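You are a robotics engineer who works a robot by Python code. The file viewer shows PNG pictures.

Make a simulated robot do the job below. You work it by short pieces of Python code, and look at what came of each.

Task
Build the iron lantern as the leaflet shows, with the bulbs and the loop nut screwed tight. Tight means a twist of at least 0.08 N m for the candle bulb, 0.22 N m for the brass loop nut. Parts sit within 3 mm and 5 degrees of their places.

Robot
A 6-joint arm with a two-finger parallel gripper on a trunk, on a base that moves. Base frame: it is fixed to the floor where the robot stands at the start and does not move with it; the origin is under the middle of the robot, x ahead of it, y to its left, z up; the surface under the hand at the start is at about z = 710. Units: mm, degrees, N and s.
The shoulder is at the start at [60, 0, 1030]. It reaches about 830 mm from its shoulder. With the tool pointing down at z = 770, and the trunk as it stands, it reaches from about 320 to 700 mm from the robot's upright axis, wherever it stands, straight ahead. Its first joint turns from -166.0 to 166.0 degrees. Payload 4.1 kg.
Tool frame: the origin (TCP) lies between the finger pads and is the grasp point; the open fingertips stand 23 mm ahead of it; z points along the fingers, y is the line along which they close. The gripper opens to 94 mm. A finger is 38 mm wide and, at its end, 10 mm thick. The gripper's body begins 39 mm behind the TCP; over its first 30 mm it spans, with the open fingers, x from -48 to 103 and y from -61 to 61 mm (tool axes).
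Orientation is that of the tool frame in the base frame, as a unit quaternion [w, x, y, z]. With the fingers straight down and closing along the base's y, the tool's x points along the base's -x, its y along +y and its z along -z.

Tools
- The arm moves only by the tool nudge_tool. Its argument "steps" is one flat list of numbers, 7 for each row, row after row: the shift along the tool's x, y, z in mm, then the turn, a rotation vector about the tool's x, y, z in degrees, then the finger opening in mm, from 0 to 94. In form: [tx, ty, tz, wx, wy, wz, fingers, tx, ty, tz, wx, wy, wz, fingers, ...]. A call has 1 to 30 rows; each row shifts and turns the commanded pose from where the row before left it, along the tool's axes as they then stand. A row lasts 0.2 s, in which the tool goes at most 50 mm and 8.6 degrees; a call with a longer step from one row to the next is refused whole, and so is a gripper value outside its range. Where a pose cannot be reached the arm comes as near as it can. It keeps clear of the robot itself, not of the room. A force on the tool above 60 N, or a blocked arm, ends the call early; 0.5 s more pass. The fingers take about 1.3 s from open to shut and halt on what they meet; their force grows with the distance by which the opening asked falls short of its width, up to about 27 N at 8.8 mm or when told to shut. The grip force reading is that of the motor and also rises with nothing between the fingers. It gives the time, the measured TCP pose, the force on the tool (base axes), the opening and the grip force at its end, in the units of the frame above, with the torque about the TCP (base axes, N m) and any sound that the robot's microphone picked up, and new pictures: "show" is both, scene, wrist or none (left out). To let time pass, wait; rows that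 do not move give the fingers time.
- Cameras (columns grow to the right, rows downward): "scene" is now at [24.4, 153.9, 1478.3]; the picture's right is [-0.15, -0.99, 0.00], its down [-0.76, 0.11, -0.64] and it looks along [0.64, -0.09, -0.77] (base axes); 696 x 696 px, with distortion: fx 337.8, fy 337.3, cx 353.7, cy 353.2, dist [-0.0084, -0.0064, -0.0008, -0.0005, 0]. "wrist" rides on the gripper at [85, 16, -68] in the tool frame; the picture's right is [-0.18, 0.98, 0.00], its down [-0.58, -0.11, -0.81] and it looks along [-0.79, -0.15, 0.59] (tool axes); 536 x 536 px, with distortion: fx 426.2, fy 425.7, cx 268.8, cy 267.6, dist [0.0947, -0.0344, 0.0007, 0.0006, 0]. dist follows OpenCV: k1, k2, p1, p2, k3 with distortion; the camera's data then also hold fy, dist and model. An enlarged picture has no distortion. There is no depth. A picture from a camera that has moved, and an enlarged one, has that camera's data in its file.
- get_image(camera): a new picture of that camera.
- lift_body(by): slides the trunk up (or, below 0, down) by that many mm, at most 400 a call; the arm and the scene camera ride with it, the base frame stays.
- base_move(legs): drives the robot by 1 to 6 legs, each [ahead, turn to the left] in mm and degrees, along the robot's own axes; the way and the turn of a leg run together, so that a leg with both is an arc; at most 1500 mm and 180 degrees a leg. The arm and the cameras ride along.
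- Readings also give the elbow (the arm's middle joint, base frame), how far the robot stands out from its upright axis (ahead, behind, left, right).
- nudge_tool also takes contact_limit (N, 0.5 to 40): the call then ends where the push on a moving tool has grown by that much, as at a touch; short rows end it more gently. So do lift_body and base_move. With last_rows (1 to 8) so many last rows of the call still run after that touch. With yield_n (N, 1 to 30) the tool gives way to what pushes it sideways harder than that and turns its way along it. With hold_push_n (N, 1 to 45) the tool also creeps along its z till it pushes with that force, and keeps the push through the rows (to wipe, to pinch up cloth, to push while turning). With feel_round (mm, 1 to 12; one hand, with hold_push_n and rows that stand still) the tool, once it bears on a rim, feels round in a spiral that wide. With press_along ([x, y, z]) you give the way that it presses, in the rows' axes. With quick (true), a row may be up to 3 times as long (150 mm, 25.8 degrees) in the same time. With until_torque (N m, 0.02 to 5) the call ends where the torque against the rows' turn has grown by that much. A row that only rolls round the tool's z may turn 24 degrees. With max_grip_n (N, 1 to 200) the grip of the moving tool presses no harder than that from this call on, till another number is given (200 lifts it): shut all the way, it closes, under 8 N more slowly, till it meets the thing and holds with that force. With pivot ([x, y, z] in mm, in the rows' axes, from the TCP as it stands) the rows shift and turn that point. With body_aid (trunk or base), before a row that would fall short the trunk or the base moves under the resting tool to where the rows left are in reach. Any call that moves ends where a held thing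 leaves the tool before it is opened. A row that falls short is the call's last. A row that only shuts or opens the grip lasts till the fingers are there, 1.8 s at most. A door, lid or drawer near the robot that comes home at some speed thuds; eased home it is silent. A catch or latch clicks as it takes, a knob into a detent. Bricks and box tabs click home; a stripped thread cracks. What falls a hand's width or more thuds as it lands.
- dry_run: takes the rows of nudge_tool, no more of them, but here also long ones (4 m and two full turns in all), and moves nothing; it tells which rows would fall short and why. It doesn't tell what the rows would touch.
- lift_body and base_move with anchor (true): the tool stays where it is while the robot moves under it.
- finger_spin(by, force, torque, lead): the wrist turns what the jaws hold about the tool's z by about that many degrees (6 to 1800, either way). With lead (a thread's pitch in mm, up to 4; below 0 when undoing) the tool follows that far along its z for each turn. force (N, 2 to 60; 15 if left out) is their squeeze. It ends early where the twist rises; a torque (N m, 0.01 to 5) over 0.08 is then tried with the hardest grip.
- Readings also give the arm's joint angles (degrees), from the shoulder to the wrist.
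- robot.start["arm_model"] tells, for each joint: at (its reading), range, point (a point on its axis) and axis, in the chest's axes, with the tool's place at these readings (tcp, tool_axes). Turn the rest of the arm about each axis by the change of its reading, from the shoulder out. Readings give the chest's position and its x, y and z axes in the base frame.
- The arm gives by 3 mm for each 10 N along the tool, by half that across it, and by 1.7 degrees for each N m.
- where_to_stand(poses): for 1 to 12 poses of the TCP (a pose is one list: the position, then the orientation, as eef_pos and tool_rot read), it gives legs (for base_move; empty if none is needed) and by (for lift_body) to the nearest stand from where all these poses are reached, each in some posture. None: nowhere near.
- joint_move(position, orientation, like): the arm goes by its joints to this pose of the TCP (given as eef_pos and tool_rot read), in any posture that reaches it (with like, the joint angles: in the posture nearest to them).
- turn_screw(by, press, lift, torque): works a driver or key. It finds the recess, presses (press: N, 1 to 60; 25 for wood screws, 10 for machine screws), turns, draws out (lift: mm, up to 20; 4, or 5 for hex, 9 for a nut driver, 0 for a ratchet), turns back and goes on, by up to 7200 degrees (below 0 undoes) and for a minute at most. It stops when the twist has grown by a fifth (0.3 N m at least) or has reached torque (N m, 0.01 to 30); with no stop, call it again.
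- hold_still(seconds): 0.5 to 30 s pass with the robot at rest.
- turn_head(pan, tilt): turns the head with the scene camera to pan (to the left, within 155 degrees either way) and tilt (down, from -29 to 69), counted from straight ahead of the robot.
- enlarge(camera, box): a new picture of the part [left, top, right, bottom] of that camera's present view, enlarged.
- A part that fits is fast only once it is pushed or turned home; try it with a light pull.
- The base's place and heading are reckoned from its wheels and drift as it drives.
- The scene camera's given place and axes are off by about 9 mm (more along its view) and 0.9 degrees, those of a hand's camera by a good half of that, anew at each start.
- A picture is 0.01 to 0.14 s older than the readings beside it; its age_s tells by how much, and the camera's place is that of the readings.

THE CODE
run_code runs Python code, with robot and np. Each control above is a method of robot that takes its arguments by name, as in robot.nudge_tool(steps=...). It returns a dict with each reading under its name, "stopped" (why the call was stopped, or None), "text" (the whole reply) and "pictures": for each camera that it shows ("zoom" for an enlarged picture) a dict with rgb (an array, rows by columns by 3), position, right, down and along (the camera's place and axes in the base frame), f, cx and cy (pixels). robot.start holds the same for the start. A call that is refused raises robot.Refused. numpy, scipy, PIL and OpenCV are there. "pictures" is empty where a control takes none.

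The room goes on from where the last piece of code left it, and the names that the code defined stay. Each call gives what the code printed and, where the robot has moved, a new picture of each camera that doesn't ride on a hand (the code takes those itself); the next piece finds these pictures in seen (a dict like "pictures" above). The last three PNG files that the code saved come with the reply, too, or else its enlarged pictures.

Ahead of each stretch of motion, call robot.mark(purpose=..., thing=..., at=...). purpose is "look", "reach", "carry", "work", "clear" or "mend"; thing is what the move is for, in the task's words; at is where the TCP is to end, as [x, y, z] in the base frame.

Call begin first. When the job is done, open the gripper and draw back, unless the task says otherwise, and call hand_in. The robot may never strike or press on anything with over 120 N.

Request:
begin()

```text
The code runs in /workdir/runs/start0.
t: 0.0
eef_pos: [416.4, -102.8, 1087.0]
tool_rot: [0.0, 0.0, 1.0, 0.0]
wrist_force: [0.2, -0.6, 0.1]
ft_torque: [0.01, -0.03, -0.04]
grip_width: 94.0
gripper_force: 0.1
joint angles: [16.2, 1.1, 0.0, 108.2, 0.0, 70.7, -16.2]
elbow: [102.0, -12.3, 1340.6]
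trunk travel left (down, up): [-460.0, 130.0]
robot x, y, heading: [-4.5, 4.1, -0.0]
stands out: [465.0, 255.0, 276.0, 268.0]
chest position: [0.1, 0.2, 1030.2]
chest axes: [[1.0, 0.0, 0.0], [0.0, 1.0, 0.0], [0.0, 0.0, 1.0]]
head pan, tilt: [-8.5, 50.0]
at 0 s; pictures: scene
```

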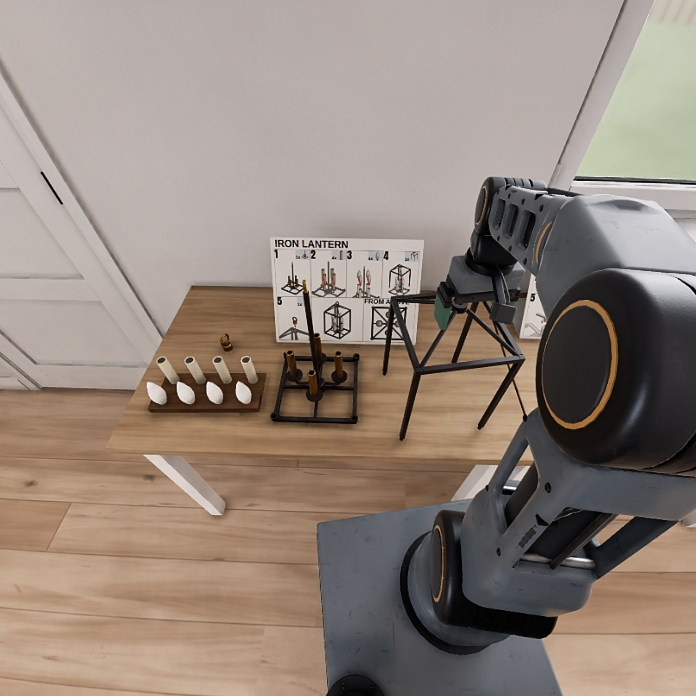

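```python
from PIL import Image
import json
print({k:(v if k not in('pictures',) else list(v)) for k,v in robot.start.items()})
def sv(r,name,cam='zoom'):
    p=r['pictures'][cam]; Image.fromarray(np.asarray(p['rgb']).astype('uint8')).save(name); return p
z1=sv(robot.enlarge(camera='scene',box=[265,220,430,385]),'a.png')
z2=sv(robot.enlarge(camera='scene',box=[135,305,275,445]),'b.png')
z3=sv(robot.enlarge(camera='scene',box=[240,270,400,430]),'c.png')
print({k:v for k,v in z1.items() if k!='rgb'}, z1['rgb'].shape)
```

```text
{'stopped': None, 'text': 't: 0.0\neef_pos: [416.4, -102.8, 1087.0]\ntool_rot: [0.0, 0.0, 1.0, 0.0]\nwrist_force: [0.2, -0.6, 0.1]\nft_torque: [0.01, -0.03, -0.04]\ngrip_width: 94.0\ngripper_force: 0.1\njoint angles: [16.2, 1.1, 0.0, 108.2, 0.0, 70.7, -16.2]\nelbow: [102.0, -12.3, 1340.6]\ntrunk travel left (down, up): [-460.0, 130.0]\nrobot x, y, heading: [-4.5, 4.1, -0.0]\nstands out: [465.0, 255.0, 276.0, 268.0]\nchest position: [0.1, 0.2, 1030.2]\nchest axes: [[1.0, 0.0, 0.0], [0.0, 1.0, 0.0], [0.0, 0.0, 1.0]]\nhead pan, tilt: [-8.5, 50.0]', 't': 0.0, 'eef_pos': [416.4, -102.8, 1087.0], 'tool_rot': [0.0, 0.0, 1.0, 0.0], 'wrist_force': [0.2, -0.6, 0.1], 'ft_torque': [0.01, -0.03, -0.04], 'grip_width': 94.0, 'gripper_force': 0.1, 'joint angles': [16.2, 1.1, 0.0, 108.2, 0.0, 70.7, -16.2], 'elbow': [102.0, -12.3, 1340.6], 'trunk travel left (down, up)': [-460.0, 130.0], 'robot x, y, heading': [-4.5, 4.1, -0.0], 'stands out': [465.0, 255.0, 276.0, 268.0], 'chest position': [0.1, 0.2, 1030.2], 'chest axes': [[1.0, 0.0, 0.0], [0.0, 1.0, 0.0], [0.0, 0.0, 1.0]], 'head pan, tilt': [-8.5, 50.0], 'pictures': ['scene', 'wrist'], 'arm_model': {'at': [16.2, 1.08, 0.0, 108.19, 0.0, 70.73, -16.19], 'range': [[-164.0, 164.0], [-84.0, 118.0], [0.0, 0.0], [2.0, 147.0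], [-164.0, 164.0], [-115.0, 115.0], [-172.0, 172.0]], 'point': [[60.0, 0.0, -160.8], [60.0, 0.0, 0.1], [61.7, -0.5, 93.7], [100.4, -11.8, 311.5], [209.6, -43.5, 310.1], [417.3, -103.8, 234.5], [417.3, -103.8, 164.5]], 'axis': [[0.0, 0.0, -1.0], [0.279, 0.9603, 0.0], [0.0, 0.0, 0.0], [0.279, 0.9603, 0.0], [0.9065, -0.2633, -0.33], [0.279, 0.9603, 0.0], [0.0, 0.0, -1.0]], 'slides': [False, False, False, False, False, False, False], 'tcp': [417.3, -103.8, 57.5], 'tool_axes': [[-1.0, 0.0001, 0.0], [0.0001, 1.0, 0.0], [0.0, 0.0, -1.0]]}}
{'position': array([  24.4,  153.9, 1478.3]), 'right': array([-0.1472, -0.9891,  0.    ]), 'down': array([-0.7573,  0.1127, -0.6433]), 'along': array([ 0.6363, -0.0947, -0.7656]), 'f': 1421.0, 'cx': 373.9, 'cy': 561.9, 'age_s': 0.096} (696, 696, 3)
at 0 s; pictures: a.png, b.png, c.png
```

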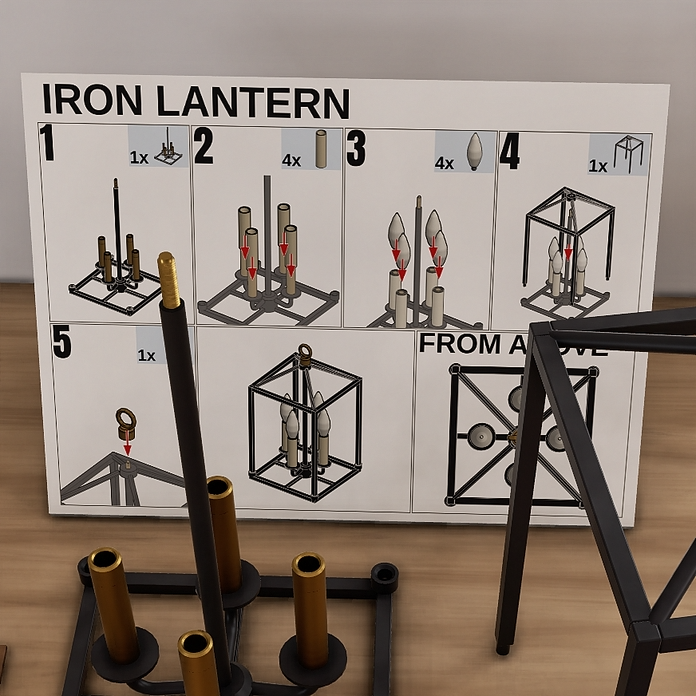

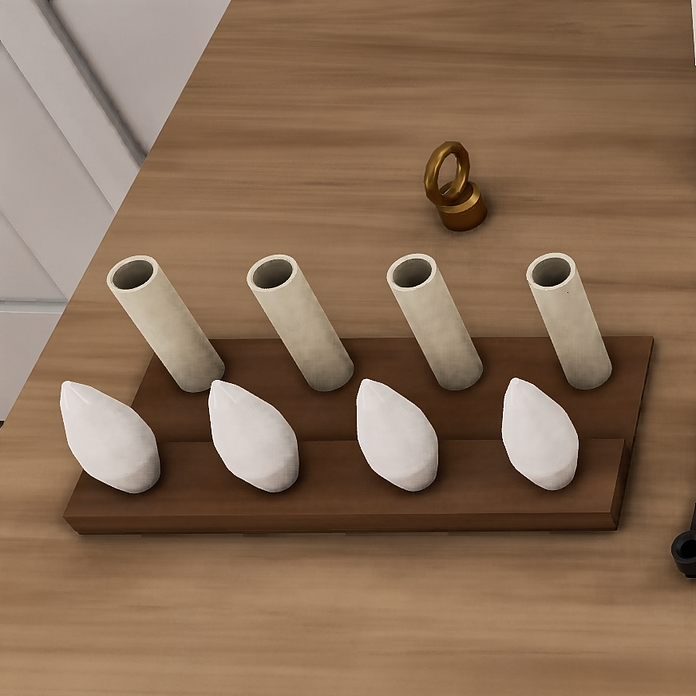

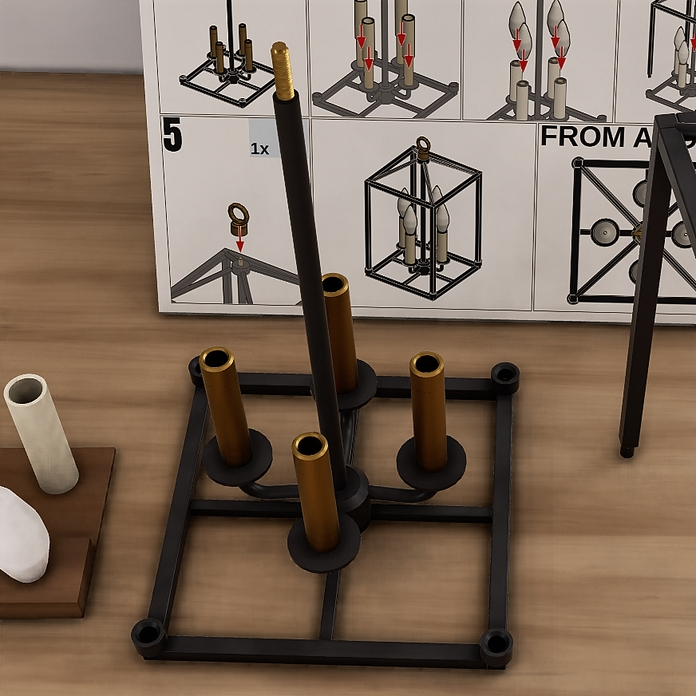

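```python
z1=sv(robot.enlarge(camera='scene',box=[370,275,540,445]),'a.png')
z2=sv(robot.enlarge(camera='scene',box=[305,235,421,351]),'b.png')
w=sv(robot.get_image(camera='wrist'),'c.png','wrist')
print({k:v for k,v in w.items() if k!='rgb'})
print({k:v for k,v in robot.start['pictures']['scene'].items() if k!='rgb'})
```

```text
{'position': array([ 333.1,  -87.3, 1156.5]), 'right': array([ 1.833e-01,  9.831e-01, -9.000e-04]), 'down': array([ 0.5822, -0.1079,  0.8059]), 'along': array([ 0.7922, -0.1482, -0.5921]), 'f': 426.2, 'cx': 268.8, 'cy': 267.6, 'fy': 425.7, 'dist': array([ 0.0947, -0.0344,  0.0007,  0.0006,  0.    ]), 'model': 'radial', 'age_s': 0.087}
{'position': array([  24.4,  153.9, 1478.3]), 'right': array([-0.1472, -0.9891,  0.    ]), 'down': array([-0.7573,  0.1127, -0.6433]), 'along': array([ 0.6363, -0.0947, -0.7656]), 'f': 337.8, 'cx': 353.7, 'cy': 353.2, 'fy': 337.3, 'dist': array([-0.0084, -0.0064, -0.0008, -0.0005,  0.    ]), 'model': 'radial', 'age_s': 0.096}
at 0 s; pictures: a.png, b.png, c.png
```

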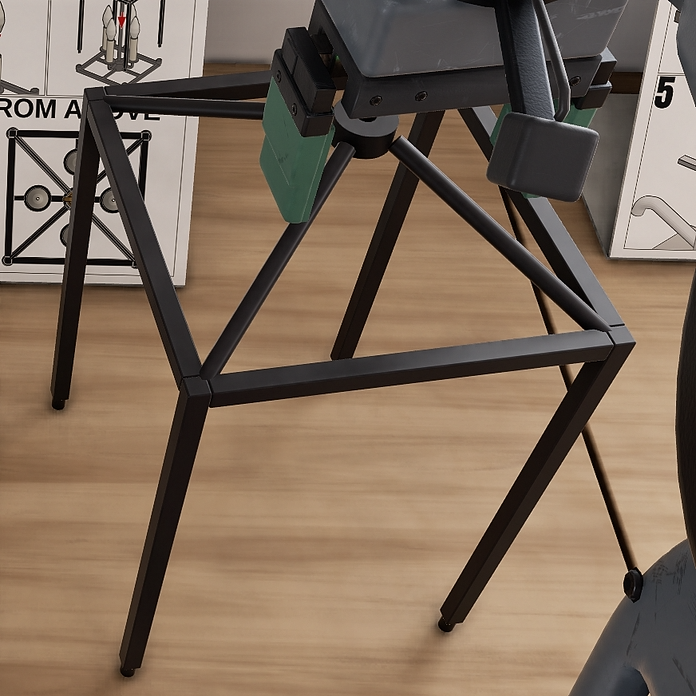

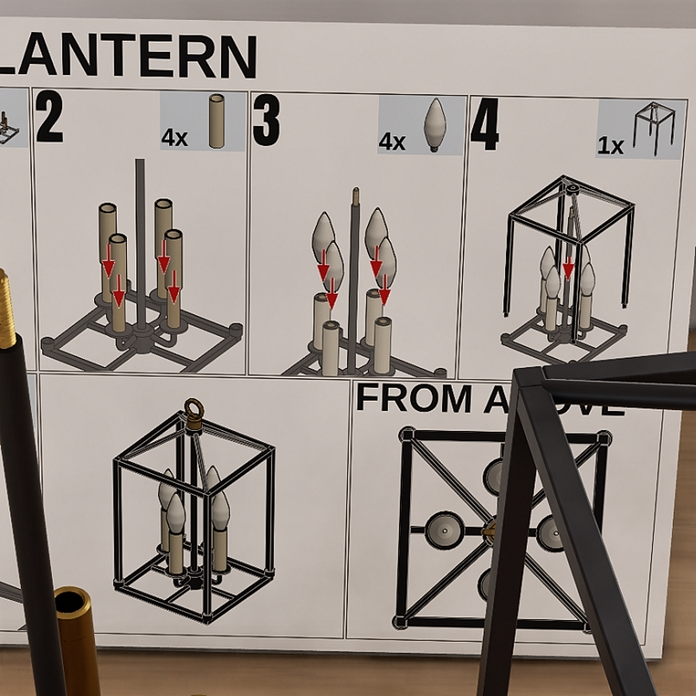

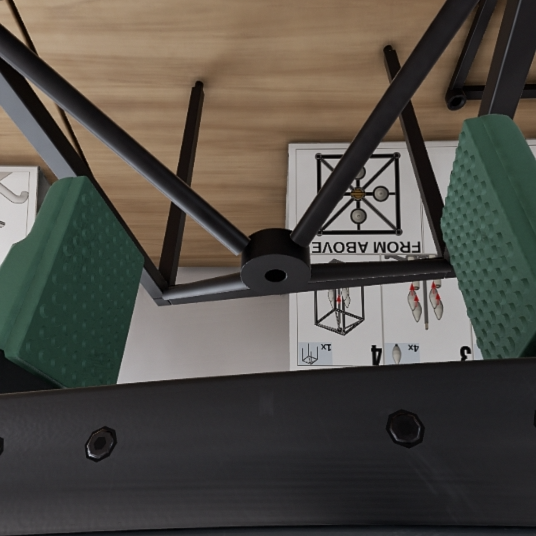

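```python
w0=w
zc0=z1
z1=sv(robot.enlarge(camera='scene',box=[470,260,640,430]),'a.png')
zb=sv(robot.enlarge(camera='scene',box=[258,318,374,434]),'b.png')
zt=sv(robot.enlarge(camera='scene',box=[143,320,273,450]),'c.png')
```

```text
at 0 s; pictures: a.png, b.png, c.png
```

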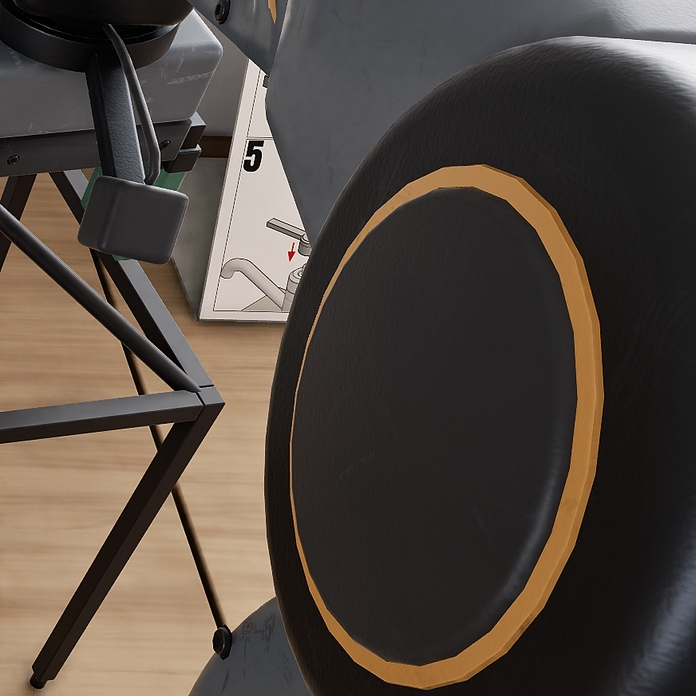

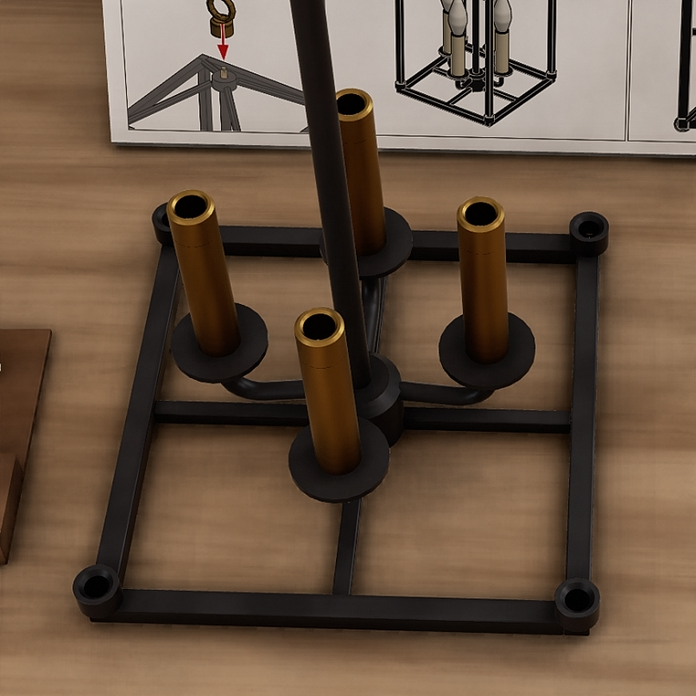

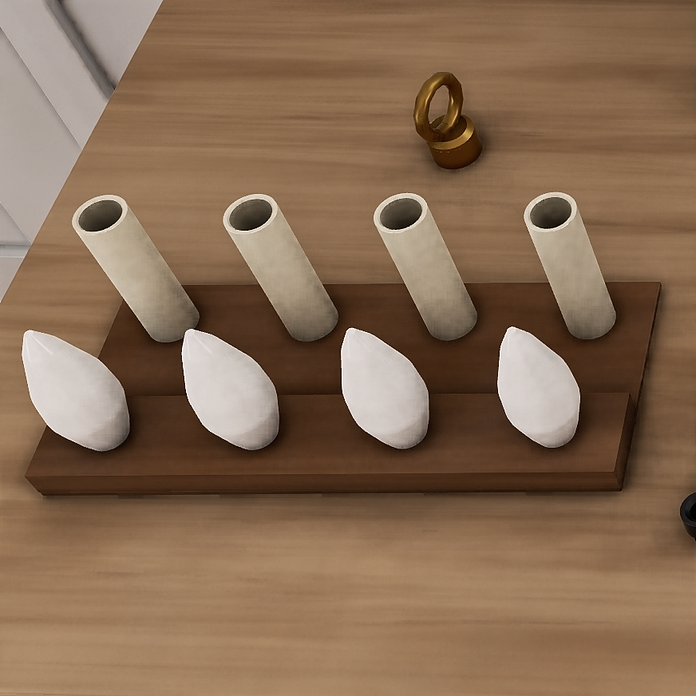

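```python
import cv2
from scipy.spatial.transform import Rotation as Rot
np.set_printoptions(precision=2,suppress=True,linewidth=160)
def ray(p,u,v):
    fy=p.get('fy',p['f'])
    if 'dist' in p:
        K=np.array([[p['f'],0,p['cx']],[0,fy,p['cy']],[0,0,1]])
        x,y=cv2.undistortPoints(np.array([[[u,v]]],float),K,np.array(p['dist'],float))[0,0]
    else:
        x,y=(u-p['cx'])/p['f'],(v-p['cy'])/fy
    d=x*np.array(p['right'])+y*np.array(p['down'])+np.array(p['along'])
    return np.array(p['position'],float),d/np.linalg.norm(d)
def atz(p,u,v,z):
    o,d=ray(p,u,v); return o+d*(z-o[2])/d[2]
def proj(p,P):
    P=np.atleast_2d(np.array(P,float))-np.array(p['position'])
    c=np.stack([P@np.array(p['right']),P@np.array(p['down']),P@np.array(p['along'])],1)
    x,y=c[:,0]/c[:,2],c[:,1]/c[:,2]
    if 'dist' in p:
        k1,k2,p1,p2,k3=p['dist']; r2=x*x+y*y; s=1+k1*r2+k2*r2**2+k3*r2**3
        x,y=x*s+2*p1*x*y+p2*(r2+2*x*x), y*s+p1*(r2+2*y*y)+2*p2*x*y
    return np.stack([p['f']*x+p['cx'],p.get('fy',p['f'])*y+p['cy']],1)
def tri(rs):
    A=np.zeros((3,3));b=np.zeros(3)
    for o,d in rs:
        M=np.eye(3)-np.outer(d,d);A+=M;b+=M@o
    P=np.linalg.solve(A,b)
    return P,[np.linalg.norm(np.cross(P-o,d)) for o,d in rs]
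def vert(p,u,v,xy):
    o,d=ray(p,u,v); t=np.dot(np.array(xy[:2])-o[:2],d[:2])/np.dot(d[:2],d[:2]); return o+t*d
print('base corners z=728')
for uv in [(96,582),(577,597),(589,226),(170,217)]: print(atz(zb,*uv,728))
print('cups z=750')
for uv,t in [((220,340),(191,207)),((338,457),(320,326)),((487,347),(481,213)),((366,240),(350,104))]:
    P=atz(zb,*uv,750); print(P,vert(zb,*t,P))
print('sleeves')
for uv,t in [((174,322),(100,214)),((313,321),(250,213)),((451,320),(401,213)),((590,319),(551,211))]:
    P=atz(zt,*uv,718); print(P,vert(zt,*t,P))
print('bulbs')
for uv,t in [((108,434),(27,331)),((256,433),(189,329)),((406,432),(350,329)),((556,431),(512,327))]:
    P=atz(zt,*uv,735); print(P,vert(zt,*t,P))
print('nut'); P=atz(zt,457,150,710); print(P,vert(zt,437,73,P))
print('cage feet')
for uv,t in [((59,405),(96,91)),((128,672),(194,385)),((445,627),(622,335))]:
    P=atz(zc0,*uv,710); print(P,vert(zc0,*t,P))
print(tri([ray(zc0,59,405),ray(w0,387,47)]))
print(tri([ray(zc0,366,122),ray(w0,275,275)]))
print(tri([ray(zb,589,226),ray(w0,456,102)]))
print('rod top',vert(z3,279,46,atz(zb,358,400,728)))
```

```text
base corners z=728
[476.2  289.55 728.  ]
[439.45  90.82 728.  ]
[637.52  55.3  728.  ]
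[672.92 254.8  728.  ]
cups z=750
[578.49 231.19 750.  ] [578.54 230.81 841.97]
[508.81 183.6  750.  ] [508.89 182.35 842.89]
[557.1  113.74 750.  ] [557.05 113.15 842.82]
[626.45 162.   750.  ] [626.45 161.61 842.39]
sleeves
[631.77 561.7  718.  ] [632.04 561.3  806.83]
[621.81 490.5  718.  ] [622.05 490.08 806.84]
[611.93 419.76 718.  ] [612.4  418.72 805.66]
[601.96 348.44 718.  ] [602.4  347.11 806.38]
bulbs
[554.09 571.54 735.  ] [554.61 570.88 820.29]
[544.15 500.91 735.  ] [545.1  499.48 820.27]
[534.06 429.26 735.  ] [534.58 428.28 820.16]
[523.96 357.54 735.  ] [524.41 356.41 820.97]
nut
[738.46 430.01 710.  ] [740.7  424.05 770.17]
cage feet
[573.4  -15.72 710.  ] [573.37 -15.81 992.79]
[372.1  -15.86 710.  ] [372.75 -14.52 993.58]
[ 372.42 -215.63  710.  ] [ 372.22 -215.81  993.02]
(array([570.35, -13.22, 718.55]), [np.float64(2.648756785178401), np.float64(2.6487567851782585)])
(array([ 456.08, -107.18, 1065.45]), [np.float64(2.4663727318495696), np.float64(2.466372731849428)])
(array([631.6 ,  57.  , 739.52]), [np.float64(2.739315885512568), np.float64(2.7393158855125774)])
rod top [ 552.56  170.81 1074.91]
at 0 s; pictures: none, as the robot has not moved
```

```python
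S0=robot.start['pictures']['scene']
print('table front',atz(S0,106,448,710),atz(S0,490,461,710),'back',atz(S0,192,286,710),atz(S0,270,287,710))
print('legs',atz(S0,218,516,0),atz(S0,455,498,0),atz(S0,478,465,680),atz(S0,160,456,680))
print('leaflet',atz(S0,276,343,710),atz(S0,416,345,710), vert(S0,270,237,[830,300]))
print('robot base corner',[atz(S0,318,523,z) for z in (150,200,250,300)])
zg=sv(robot.enlarge(camera='scene',box=[405,165,575,335]),'a.png')
zg2=sv(robot.enlarge(camera='scene',box=[420,222,536,338]),'b.png')
```

```text
table front [454.04 694.99 710.  ] [ 288.06 -209.04  710.  ] back [1058.58  584.36  710.  ] [1011.46  308.07  710.  ]
legs [474.55 646.34   0.  ] [ 400.66 -333.68    0.  ] [ 293.24 -190.39  680.  ] [429.79 576.31 680.  ]
leaflet [737.99 287.16 710.  ] [ 667.27 -132.9   710.  ] [ 835.87  250.94 1005.69]
robot base corner [array([352.24, 235.51, 150.  ]), array([339.9 , 232.43, 200.  ]), array([327.56, 229.36, 250.  ]), array([315.22, 226.29, 300.  ])]
at 0 s; pictures: a.png, b.png
```

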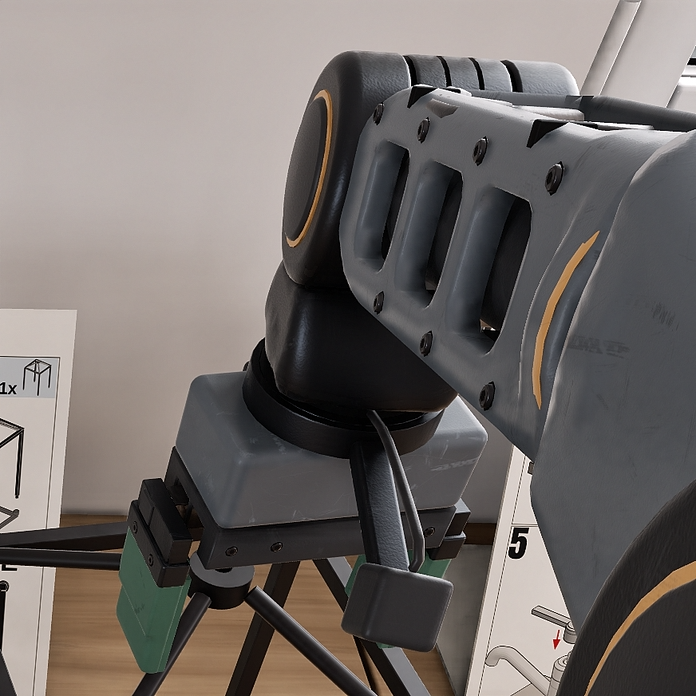

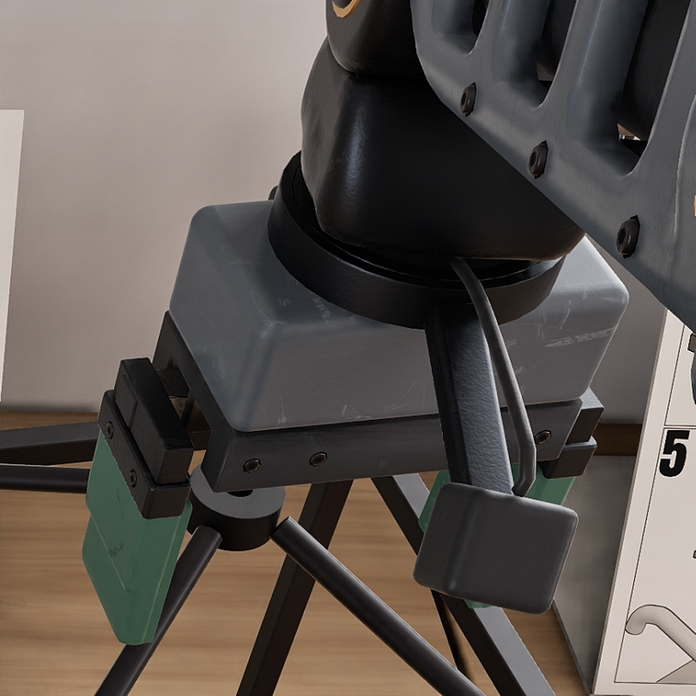

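```python
AM=robot.start['arm_model']
def q2R(q): return Rot.from_quat([q[1],q[2],q[3],q[0]]).as_matrix()
def R2q(R):
    q=Rot.from_matrix(R).as_quat(); return [q[3],q[0],q[1],q[2]]
P0=np.array(robot.start['eef_pos']);R0=q2R(robot.start['tool_rot'])
def intool(p,u,v,zt):
    return R0.T@(atz(p,u,v,P0[2]-zt)-P0)
print('finger tip',intool(zg2,153,643,23),intool(zg2,120,643,23),intool(zg2,82,560,23),intool(zg2,490,606,23))
for zt in (-39,-45): print('body low',zt,intool(zg2,218,493,zt),intool(zg2,560,458,zt),intool(zg2,152,368,zt))
for zt in (-85,-95): print('body top',zt,intool(zg2,268,318,zt),intool(zg2,630,292,zt),intool(zg2,192,207,zt))
im=np.array(zg['rgb']).astype('uint8').copy()
def box(im,p,lo,hi,P,R,col):
    c=np.array([[x,y,z] for x in (lo[0],hi[0]) for y in (lo[1],hi[1]) for z in (lo[2],hi[2])],float)
    uv=proj(p,c@R.T+P).round().astype(int)
    for i in range(8):
        for b in (1,2,4):
            if not i&b: cv2.line(im,tuple(map(int,uv[i])),tuple(map(int,uv[i|b])),col,1)
box(im,zg,[-40,-52,-90],[40,52,-39],P0,R0,(255,0,0))
box(im,zg,[-19,47,-20],[19,57,23],P0,R0,(255,255,0))
box(im,zg,[70,1,-85],[103,31,-55],P0,R0,(0,255,255))
Rw=R0@Rot.from_euler('z',16.2,degrees=True).as_matrix()
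box(im,zg,[-32,-50,-209],[32,50,-145],P0,Rw,(0,255,0))
Image.fromarray(im).save('a.png')
```

```text
finger tip [17.93 42.49 23.  ] [16.54 51.83 23.  ] [-18.2   52.37  23.  ] [ 17.96 -59.34  23.  ]
body low -39 [ 24.04  40.35 -39.  ] [ 24.13 -54.11 -39.  ] [-28.2   40.85 -39.  ]
body low -45 [ 30.31  44.03 -45.  ] [ 30.39 -48.82 -45.  ] [-21.05  44.52 -45.  ]
body top -85 [ 12.03  34.37 -85.  ] [ 15.25 -59.22 -85.  ] [-36.24  37.22 -85.  ]
body top -95 [ 24.43  41.63 -95.  ] [ 27.55 -48.9  -95.  ] [-22.26  44.38 -95.  ]
at 0 s; pictures: a.png
```

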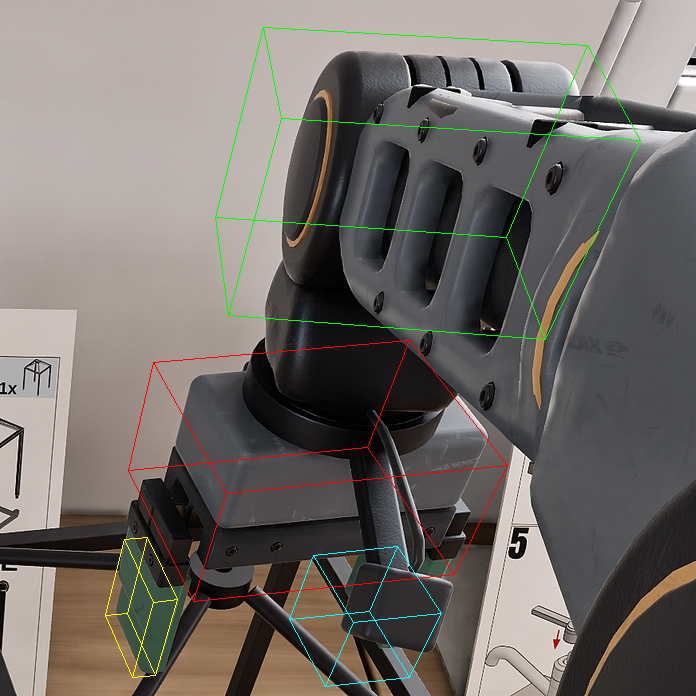

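```python
from scipy.optimize import least_squares
JI=[0,1,3,4,5,6]
at=np.array(AM['at']);PT=np.array(AM['point']);AX=np.array(AM['axis']);RG=np.array(AM['range'])
def fk(q7):
    R=np.eye(3);t=np.zeros(3);Ts={}
    for i in JI:
        a=AX[i]/np.linalg.norm(AX[i]);Ri=Rot.from_rotvec(a*np.radians(q7[i]-at[i])).as_matrix()
        t=t+R@(PT[i]-Ri@PT[i]);R=R@Ri;Ts[i]=(R,t)
    return R@np.array(AM['tcp'])+t,R@np.array(AM['tool_axes']).T,Ts
def ik(P,R,chest,head,q0):
    Rc=Rot.from_euler('z',head,degrees=True).as_matrix()
    Pl=Rc.T@(np.array(P)-chest);Rl=Rc.T@R
    def f(x):
        q=np.zeros(7);q[JI]=x;p,r,_=fk(q)
        return np.r_[p-Pl,200*Rot.from_matrix(r@Rl.T).as_rotvec()]
    s=least_squares(f,np.array(q0)[JI]);q=np.zeros(7);q[JI]=s.x
    return q,np.linalg.norm(s.fun)
def ori(psi,th):
    # hand leans toward azimuth psi by th; camera on that side
    h=np.array([np.cos(np.radians(psi)),np.sin(np.radians(psi)),0]);t=np.radians(th)
    z=-h*np.sin(t)-np.array([0,0,np.cos(t)]);x=h*np.cos(t)-np.array([0,0,np.sin(t)])
    return np.stack([x,np.cross(z,x),z],1)
def dbox(Pt,lo,hi): return np.linalg.norm(np.maximum(np.maximum(np.array(lo)-Pt,Pt-np.array(hi)),0),axis=1)
def clear(P,R,q,chest,head,rod,top=1075):
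    pts=np.array([[rod[0],rod[1],z] for z in np.arange(760,top+1,3.)]);rr=np.where(pts[:,2]>top-25,4.5,7.)
    T=(pts-P)@R
    o={'body':dbox(T,[-28,-48,-96],[28,48,-39]),'bump':dbox(T,[-48,-25,-96],[0,25,-39]),'cam':dbox(T,[25,-5,-105],[104,34,-50])}
    Rc=Rot.from_euler('z',head,degrees=True).as_matrix();L=(pts-chest)@Rc;_,_,Ts=fk(q)
    Rf,tf=Ts[4];F=(L-tf)@Rf-PT[5];B=np.stack([AX[4],AX[5],np.cross(AX[4],AX[5])],1)
    o['fore']=dbox(F@B,[-230,-42,-36],[25,42,36])
    Rf,tf=Ts[5];F=(L-tf)@Rf-PT[5];B=np.stack([AX[6],AX[5],np.cross(AX[6],AX[5])],1)
    o['wrist']=dbox(F@B,[-31,-45,-34],[82,45,34])
    return {k:round(float((v-rr).min())) for k,v in o.items()}
chest=np.array([97,300,1130.]);hd=-15;rod=np.array([567.7,172.5])
print('rod top with centre',vert(z3,279,46,rod))
for nm,a in [('near',170),('left',80),('right',260),('far',-10),('far',350)]:
    S=rod+60*np.array([np.cos(np.radians(a)),np.sin(np.radians(a))])
    for d in (-60,-30,0,30,60):
        psi=a+d
        if psi<-15 or psi>345: continue
        q0=at.copy();q0[6]=-(psi-165)
        P=np.r_[S,875];R=ori(psi,20);q,e=ik(P,R,chest,hd,q0)
        print(nm,psi,q[JI].round(),round(e,1),clear(P,R,q,chest,hd,rod))
for nm,P,psi,th in [('sl',[632,561,785],180,20),('nut',[738,430,752],180,0),('cage',[472,-116,1030],180,0),('top',[567,172,1150],180,0)]:
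    q,e=ik(P,ori(psi,th),chest,hd,at);print(nm,q[JI].round(),round(e,1))
```

```text
rod top with centre [ 567.74  171.29 1063.32]
near 110 [ -7.  37. 129. -75.  18. 135.] 0.0 {'body': 10, 'bump': 20, 'cam': 66, 'fore': 46, 'wrist': 31}
near 140 [ -3.  35. 133.  57. -11. -30.] 0.0 {'body': 32, 'bump': 14, 'cam': 86, 'fore': 51, 'wrist': 30}
near 170 [  2.  35. 134. -15.  -9.   8.] 0.0 {'body': 40, 'bump': 21, 'cam': 94, 'fore': 72, 'wrist': 53}
near 200 [   7.   36.  132.  100.   14. -141.] 0.0 {'body': 32, 'bump': 14, 'cam': 89, 'fore': 50, 'wrist': 30}
near 230 [  10.   38.  126.   62.   22. -134.] 0.0 {'body': 10, 'bump': 20, 'cam': 78, 'fore': 45, 'wrist': 31}
left 20 [-11.  50.  96. -10.  53. 164.] 0.0 {'body': 10, 'bump': 20, 'cam': 66, 'fore': 32, 'wrist': 20}
left 50 [-14.  48. 101. -22.  46. 146.] 0.0 {'body': 32, 'bump': 14, 'cam': 86, 'fore': 50, 'wrist': 29}
left 80 [-16.  45. 107. -35.  36. 131.] 0.0 {'body': 40, 'bump': 21, 'cam': 94, 'fore': 57, 'wrist': 33}
left 110 [-16.  42. 115. -51.  25. 117.] 0.0 {'body': 32, 'bump': 14, 'cam': 89, 'fore': 55, 'wrist': 31}
left 140 [-13.  40. 120. 107. -13. -72.] 0.0 {'body': 10, 'bump': 20, 'cam': 78, 'fore': 43, 'wrist': 29}
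right 200 [  14.   42.  116.   60.   17. -106.] 0.0 {'body': 10, 'bump': 20, 'cam': 66, 'fore': 43, 'wrist': 28}
right 230 [  16.   44.  110.   43.   30. -119.] 0.0 {'body': 32, 'bump': 14, 'cam': 86, 'fore': 54, 'wrist': 32}
right 260 [  15.   47.  102.   29.   41. -134.] 0.0 {'body': 40, 'bump': 21, 'cam': 94, 'fore': 55, 'wrist': 34}
right 290 [  13.   50.   96.   17.   50. -151.] 0.0 {'body': 32, 'bump': 14, 'cam': 89, 'fore': 44, 'wrist': 30}
right 320 [  10.   52.   92.    6.   55. -169.] 0.0 {'body': 10, 'bump': 20, 'cam': 78, 'fore': 25, 'wrist': 20}
far -10 [ -1.  59.  76.  -2.  64. 177.] 0.0 {'body': 40, 'bump': 21, 'cam': 94, 'fore': 22, 'wrist': 53}
far 20 [ -4.  58.  79. -12.  60. 156.] 0.0 {'body': 32, 'bump': 14, 'cam': 89, 'fore': 24, 'wrist': 50}
far 50 [ -7.  55.  86. -22.  52. 137.] 0.0 {'body': 10, 'bump': 20, 'cam': 78, 'fore': 24, 'wrist': 41}
far 290 [   5.   56.   84.   19.   55. -143.] 0.0 {'body': 10, 'bump': 20, 'cam': 66, 'fore': 21, 'wrist': 41}
far 320 [   2.   59.   78.    9.   62. -163.] 0.0 {'body': 32, 'bump': 14, 'cam': 86, 'fore': 22, 'wrist': 50}
sl [ -49.   66.   84.  140.  -17. -109.] 0.0
nut [-29.  87.  41.  -0.  52.  14.] 0.0
cage [ 37.  35.  88.   0.  56. -52.] 0.0
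top [  0.  13. 101.  -0.  67. -15.] 0.0
at 0 s; pictures: none, as the robot has not moved
```

```python
def ikp(P,R,chest,hd,psi):
    q0=at.copy();q0[6]=-(psi-165)
    q,e=ik(P,R,chest,hd,q0)
    if q[5]<0: q[5]*=-1;q[4]+=180;q[6]+=180
    q=(q+180)%360-180
    return q,e
for zc in (960,1030,1100,1150):
  chest=np.array([90,300,zc*1.]);print('chest',zc)
  for nm,a,ps in [('near',170,(120,170,220)),('left',80,(25,80,135)),('right',260,(205,260,315)),('far',-10,(5,30,55))]:
    S=rod+60*np.array([np.cos(np.radians(a)),np.sin(np.radians(a))]);out=[]
    for th in (12,20,30):
        m=[]
        for psi in ps:
            P=np.r_[S,875];R=ori(psi,th);q,e=ikp(P,R,chest,hd,psi);c=clear(P,R,q,chest,hd,rod,1065)
            m.append([q[5],min(c['body'],c['bump']),min(c['fore'],c['wrist'])])
        out.append((th,np.min(m,0).round().tolist()))
    print(' ',nm,out)
im=np.array(zg['rgb']).astype('uint8').copy()
B=np.stack([AX[4],AX[5],np.cross(AX[4],AX[5])],1)
box(im,zg,[-130,-30,-32],[-30,30,32],PT[5]+[0,-4,1030],B,(255,0,0))
Image.fromarray(im).save('a.png')
```

```text
chest 960
  near [(12, [32.0, 12.0, 21.0]), (20, [22.0, 15.0, 24.0]), (30, [9.0, 20.0, 45.0])]
  left [(12, [40.0, 8.0, 16.0]), (20, [34.0, 14.0, 23.0]), (30, [29.0, 20.0, 38.0])]
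  right [(12, [42.0, 8.0, 12.0]), (20, [38.0, 14.0, 22.0]), (30, [36.0, 20.0, 34.0])]
  far [(12, [63.0, 2.0, -4.0]), (20, [68.0, 7.0, -3.0]), (30, [75.0, 15.0, -4.0])]
chest 1030
  near [(12, [20.0, 12.0, 16.0]), (20, [9.0, 15.0, 24.0]), (30, [7.0, 20.0, 50.0])]
  left [(12, [29.0, 8.0, 16.0]), (20, [24.0, 14.0, 22.0]), (30, [23.0, 20.0, 38.0])]
  right [(12, [33.0, 8.0, 12.0]), (20, [29.0, 14.0, 22.0]), (30, [29.0, 20.0, 36.0])]
  far [(12, [55.0, 2.0, 5.0]), (20, [60.0, 7.0, 13.0]), (30, [68.0, 15.0, 12.0])]
chest 1100
  near [(12, [8.0, 12.0, 12.0]), (20, [4.0, 15.0, 34.0]), (30, [19.0, 20.0, 41.0])]
  left [(12, [20.0, 8.0, 15.0]), (20, [17.0, 14.0, 22.0]), (30, [21.0, 20.0, 38.0])]
  right [(12, [24.0, 8.0, 12.0]), (20, [22.0, 14.0, 22.0]), (30, [26.0, 20.0, 39.0])]
  far [(12, [47.0, 2.0, 14.0]), (20, [54.0, 7.0, 25.0]), (30, [62.0, 15.0, 27.0])]
chest 1150
  near [(12, [2.0, 12.0, 15.0]), (20, [11.0, 15.0, 29.0]), (30, [26.0, 20.0, 41.0])]
  left [(12, [15.0, 8.0, 14.0]), (20, [14.0, 14.0, 22.0]), (30, [22.0, 20.0, 38.0])]
  right [(12, [19.0, 8.0, 11.0]), (20, [18.0, 14.0, 22.0]), (30, [25.0, 20.0, 40.0])]
  far [(12, [43.0, 2.0, 18.0]), (20, [50.0, 7.0, 31.0]), (30, [59.0, 15.0, 34.0])]
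at 0 s; pictures: a.png
```

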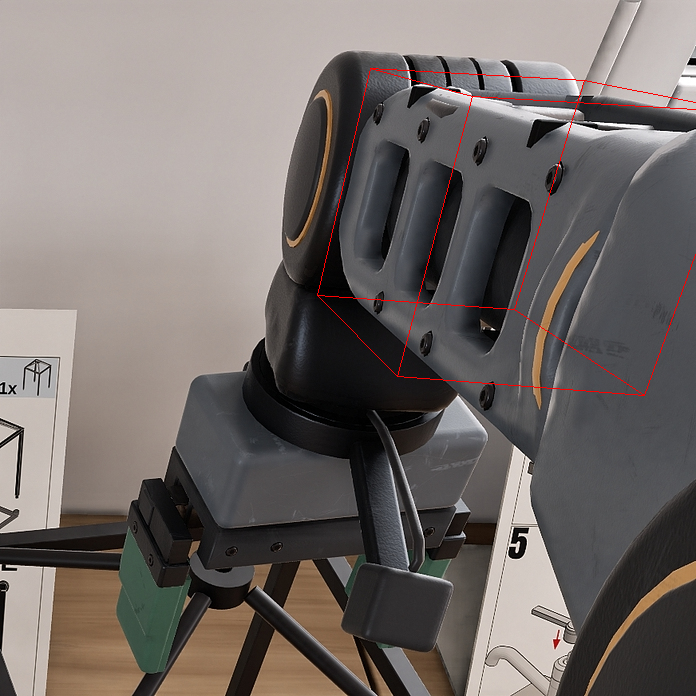

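```python
robot.mark(purpose='reach',thing='sleeves on the tray',at=[465,93,1157])
r=robot.lift_body(by=70); print(r['text'])
r=robot.base_move(legs=[[0,73],[313,0],[0,-88]]); print(r['text'])
w1=sv(robot.get_image(camera='wrist'),'c.png','wrist')
```

```text
t: 1.4
eef_pos: [416.5, -103.5, 1156.6]
tool_rot: [0.0, 0.0, 1.0, 0.0]
wrist_force: [-0.3, -0.4, 0.2]
ft_torque: [0.04, 0.0, 0.0]
grip_width: 94.0
gripper_force: 0.1
joint angles: [16.2, 1.1, 0.0, 108.3, 0.0, 70.7, -16.2]
elbow: [98.5, -12.1, 1411.7]
trunk travel left (down, up): [-530.0, 60.0]
robot x, y, heading: [-4.5, 4.1, -0.0]
stands out: [465.0, 255.0, 276.0, 268.0]
chest position: [-0.0, -0.0, 1100.3]
chest axes: [[1.0, 0.0, 0.0], [0.0, 1.0, -0.0001], [0.0, 0.0001, 1.0]]
head pan, tilt: [-8.5, 50.0]
t: 10.3
eef_pos: [464.5, 95.7, 1155.6]
tool_rot: [0.0, 0.12, 0.993, 0.0]
wrist_force: [-0.7, 0.1, 0.4]
ft_torque: [0.0, -0.01, 0.03]
grip_width: 94.0
gripper_force: 0.2
joint angles: [16.2, 1.1, 0.0, 108.2, 0.0, 70.6, -16.2]
elbow: [178.4, 262.2, 1410.4]
trunk travel left (down, up): [-530.0, 60.0]
robot x, y, heading: [83.1, 298.9, -13.9]
stands out: [466.0, 261.0, 276.0, 268.0]
chest position: [84.5, 296.3, 1099.7]
chest axes: [[0.971, -0.239, 0.0], [0.239, 0.971, 0.0], [0.0, 0.0, 1.0]]
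head pan, tilt: [-8.5, 50.0]
at 10 s; pictures: scene, c.png
```

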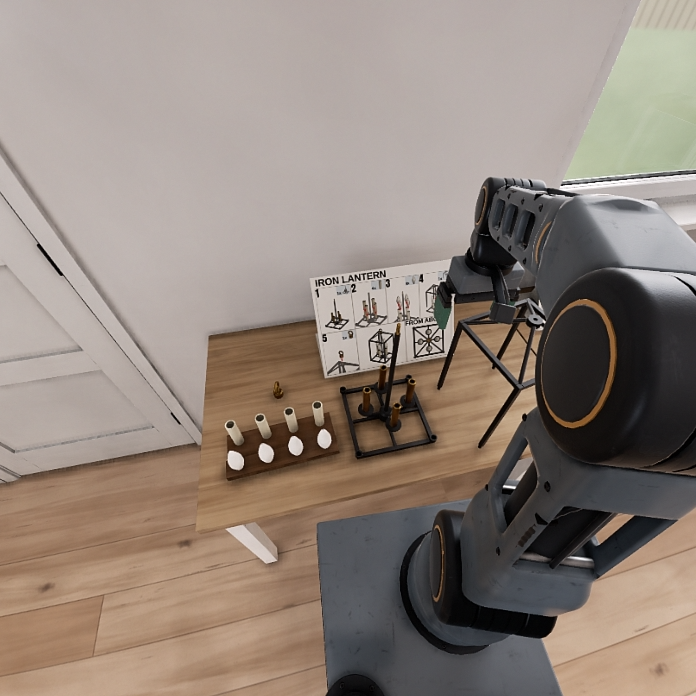

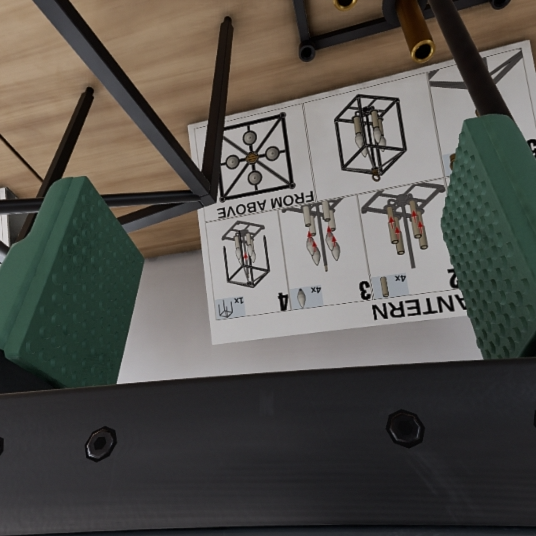

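```python
st=r
S1=seen['scene']
print({k:v for k,v in S1.items() if k!='rgb'})
print({k:v for k,v in w1.items() if k!='rgb'})
zb1=sv(robot.enlarge(camera='scene',box=[330,350,446,466]),'a.png')
zt1=sv(robot.enlarge(camera='scene',box=[220,368,340,488]),'b.png')
zc1=sv(robot.enlarge(camera='scene',box=[380,285,550,455]),'c.png')
```

```text
{'position': array([ 143.9,  439.7, 1548.4]), 'right': array([-0.38, -0.93,  0.  ]), 'down': array([-0.71,  0.29, -0.64]), 'along': array([ 0.6 , -0.24, -0.77]), 'f': 337.8, 'cx': 353.7, 'cy': 353.2, 'fy': 337.3, 'dist': array([-0.01, -0.01, -0.  , -0.  ,  0.  ]), 'model': 'radial', 'age_s': 0.109}
{'position': array([ 385.7,  131.9, 1224.6]), 'right': array([0.41, 0.91, 0.  ]), 'down': array([ 0.54, -0.24,  0.81]), 'along': array([ 0.73, -0.33, -0.59]), 'f': 426.2, 'cx': 268.8, 'cy': 267.6, 'fy': 425.7, 'dist': array([ 0.09, -0.03,  0.  ,  0.  ,  0.  ]), 'model': 'radial', 'age_s': 0.1}
at 10 s; pictures: a.png, b.png, c.png
```

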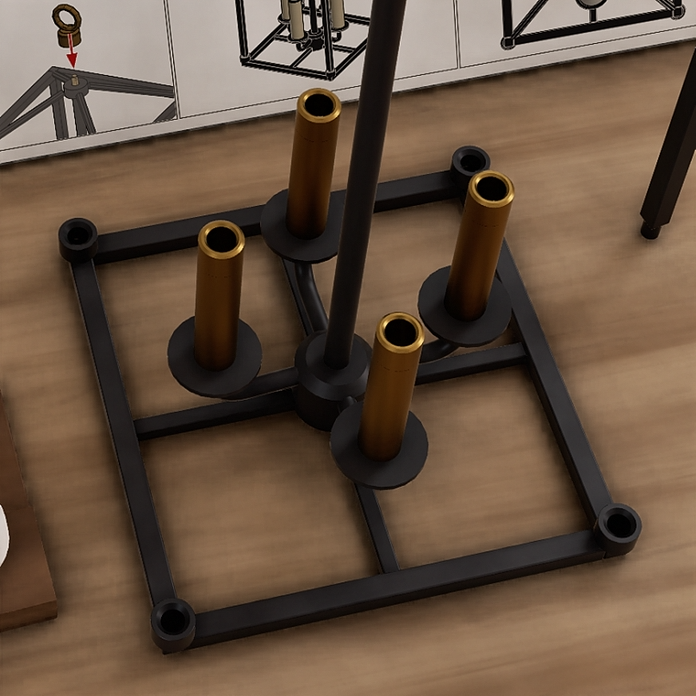

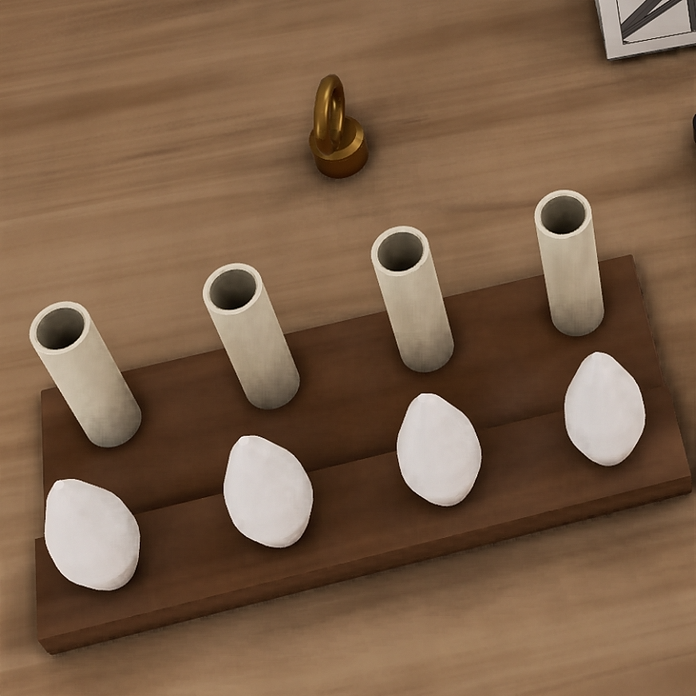

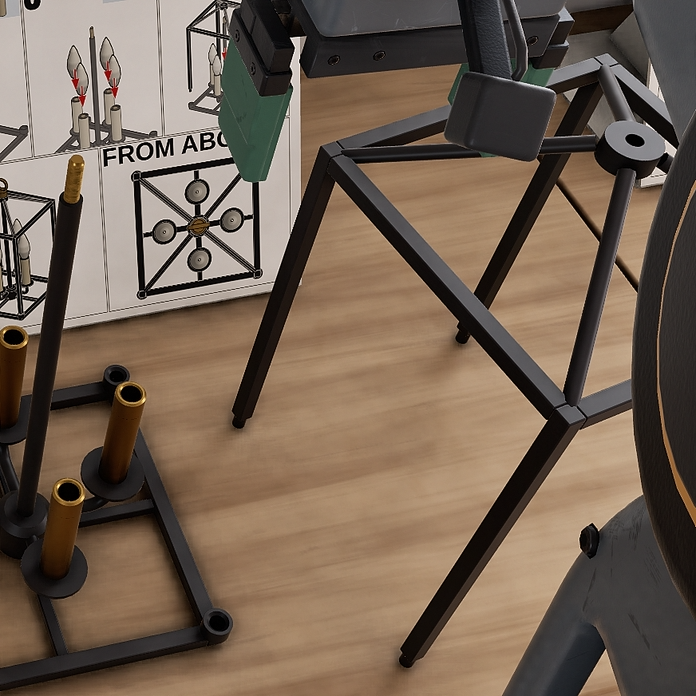

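```python
from scipy.ndimage import map_coordinates, gaussian_filter
def Rz(a): return Rot.from_euler('z',a,degrees=True).as_matrix()
PAR=dict(bx=557,by=172,ba=-10.2,bh=100,bz=728,sr=60,sz=842,cz=750,rt=1065,
 gx=472,gy=-116,ga=0,gt=993,hz=1055,tz=710,slz=806,slb=718,buz=820)
for i,(x,y) in enumerate([(602,347),(612,419),(622,490),(632,561)]): PAR[f's{i}x']=x;PAR[f's{i}y']=y
for i,(x,y) in enumerate([(524,357),(534,428),(545,500),(554,571)]): PAR[f'u{i}x']=x;PAR[f'u{i}y']=y
SIG={k:50 for k in PAR};SIG['tz']=5
for c,(a,b) in dict(S=(6,.6),W=(3.5,.35)).items():
    for i in range(3): PAR[f'{c}t{i}']=0;SIG[f'{c}t{i}']=a*(1.4 if i==2 else .9);PAR[f'{c}r{i}']=0;SIG[f'{c}r{i}']=b
for k,s in dict(ox=8,oy=8,oa=1.5).items(): PAR[k]=0;SIG[k]=s
PRI=dict(PAR)
SA=dict(far=0,left=90,near=180,right=270);CO=dict(FL=(1,1),FR=(1,-1),NL=(-1,1),NR=(-1,-1))
def pt(n,X=None):
    X=X or PAR;k=n.split(':');b=np.array([X['bx'],X['by'],0]);g=np.array([X['gx'],X['gy'],0])
    if k[0]=='sock': return b+Rz(X['ba']+SA[k[1]])@[X['sr'],0,X['sz']]
    if k[0]=='cup': return b+Rz(X['ba']+SA[k[1]])@[X['sr'],0,X['cz']]
    if k[0]=='cor': return b+Rz(X['ba'])@[CO[k[1]][0]*X['bh'],CO[k[1]][1]*X['bh'],X['bz']]
    if k[0]=='rod': return b+[0,0,X['rt']]
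    if k[0]=='foot': return g+Rz(X['ga'])@[CO[k[1]][0]*X['bh'],CO[k[1]][1]*X['bh'],X['tz']]
    if k[0]=='post': return g+Rz(X['ga'])@[CO[k[1]][0]*X['bh'],CO[k[1]][1]*X['bh'],X['gt']]
    if k[0]=='hub': return g+[0,0,X['hz']]
    if k[0]=='sl': return np.array([X[f's{k[1]}x'],X[f's{k[1]}y'],X['slz']])
    if k[0]=='slb': return np.array([X[f's{k[1]}x'],X[f's{k[1]}y'],X['slb']])
    if k[0]=='bu': return np.array([X[f'u{k[1]}x'],X[f'u{k[1]}y'],X['buz']])
    if k[0]=='p': return np.array([X[f'{k[1]}_{a}'] for a in 'xyz'])
def addp(n,P):
    for a,v in zip('xyz',P): PAR[f'{n}_{a}']=PRI[f'{n}_{a}']=float(v);SIG[f'{n}_{a}']=80
def cor(p,c,stand=1,X=None):
    X=X or PAR;q={k:v for k,v in p.items()}
    M=np.stack([p['right'],p['down'],p['along']],1)
    o=np.array(p['position'])+M@[X[f'{c}t{i}'] for i in range(3)]
    M=M@Rot.from_rotvec(np.radians([X[f'{c}r{i}'] for i in range(3)])).as_matrix()
    if stand==0: A=Rz(X['oa']);o=A@o+[X['ox'],X['oy'],0];M=A@M
    q['position']=o;q['right'],q['down'],q['along']=M.T;return q
OBS=[]
def ob(p,c,stand,d,s=1.0): OBS.append((p,c,stand,d,s))
def solve(show=True):
    ks=list(PAR)
    def f(x,det=False):
        X=dict(zip(ks,x));o=[]
        for p,c,stand,d,s in OBS:
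            e=proj(cor(p,c,stand,X),[pt(n,X) for n in d])-np.array(list(d.values()))
            if det: print(c,stand,{n:tuple(v.round(1).tolist()) for n,v in zip(d,e)})
            o.append(e.ravel()/s)
        return np.concatenate(o+[[(X[k]-PRI[k])/SIG[k] for k in ks]])
    s=least_squares(f,[PAR[k] for k in ks],loss='soft_l1',f_scale=2)
    PAR.update(zip(ks,map(float,s.x)));sd=np.sqrt(np.diag(np.linalg.inv(s.jac.T@s.jac)))
    if show: f(s.x,True)
    print(' '.join(f'{k}={PAR[k]:.2f}±{e:.1f}' for k,e in zip(ks,sd) if '_' not in k))
ob(zb,'S',0,{'cor:NL':(96,583),'cor:NR':(577,597),'cor:FR':(589,226),'cup:left':(220,341),'cup:near':(338,458),'cup:right':(487,348),'sock:left':(191,206.5),'sock:near':(319.5,326),'sock:right':(481,213)},1.2)
ob(zt,'S',0,{'sl:3':(100,214),'sl:2':(250,213.5),'sl:1':(401,213),'sl:0':(551,212),'bu:3':(28,333),'bu:2':(190,331),'bu:1':(351,331),'bu:0':(513,330)},1.5)
ob(zc0,'S',0,{'foot:FL':(58,405),'foot:NL':(127,671),'foot:NR':(445,626),'post:FL':(95,92),'post:NL':(195,385),'post:NR':(622,335)},2)
ob(z3,'S',0,{'rod':(279,46)},1.5)
ob(zb1,'S',1,{'cor:NL':(172.5,619),'cor:NR':(620,523),'cor:FR':(471,160),'cor:FL':(77,234),'cup:left':(214,355),'cup:near':(379,444),'cup:right':(464,304),'sock:left':(221,239.5),'sock:near':(400,331.5),'sock:right':(492,188),'sock:far':(319,104.5)},1.2)
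ob(zt1,'S',1,{'sl:3':(60,328),'sl:2':(233,289),'sl:1':(400,251),'sl:0':(563,214),'bu:3':(61,484),'bu:2':(247,440),'bu:1':(427,398),'bu:0':(599,356)},1.5)
ob(zc1,'S',1,{'rod':(77,160),'foot:FL':(238,423),'foot:NL':(406,661),'foot:FR':(461,338),'post:FL':(333,149),'post:NL':(571,414),'post:FR':(606,60),'hub':(635,140)},1.5)
ob(w0,'W',0,{'hub':(275.5,275),'foot:FL':(387,47),'foot:FR':(199,84),'cor:FR':(456,102)},1.2)
ob(w1,'W',1,{'foot:FL':(227,19),'foot:FR':(90,90),'cor:FR':(307,53),'sock:far':(423,50)},1.2)
solve()
```

```text
Traceback (most recent call last):
  File "code11", line 59, in <module>
    solve()
    ~~~~~^^
  File "code11", line 46, in solve
    s=least_squares(f,[PAR[k] for k in ks],loss='soft_l1',f_scale=2)
  File "code11", line 42, in f
    e=proj(cor(p,c,stand,X),[pt(n,X) for n in d])-np.array(list(d.values()))
           ~~~^^^^^^^^^^^^^
  File "code11", line 29, in cor
    X=X or PAR;q={k:v for k,v in p.items()}
                                 ^^^^^^^
AttributeError: 'int' object has no attribute 'items'
at 10 s; pictures: none, as the robot has not moved
```

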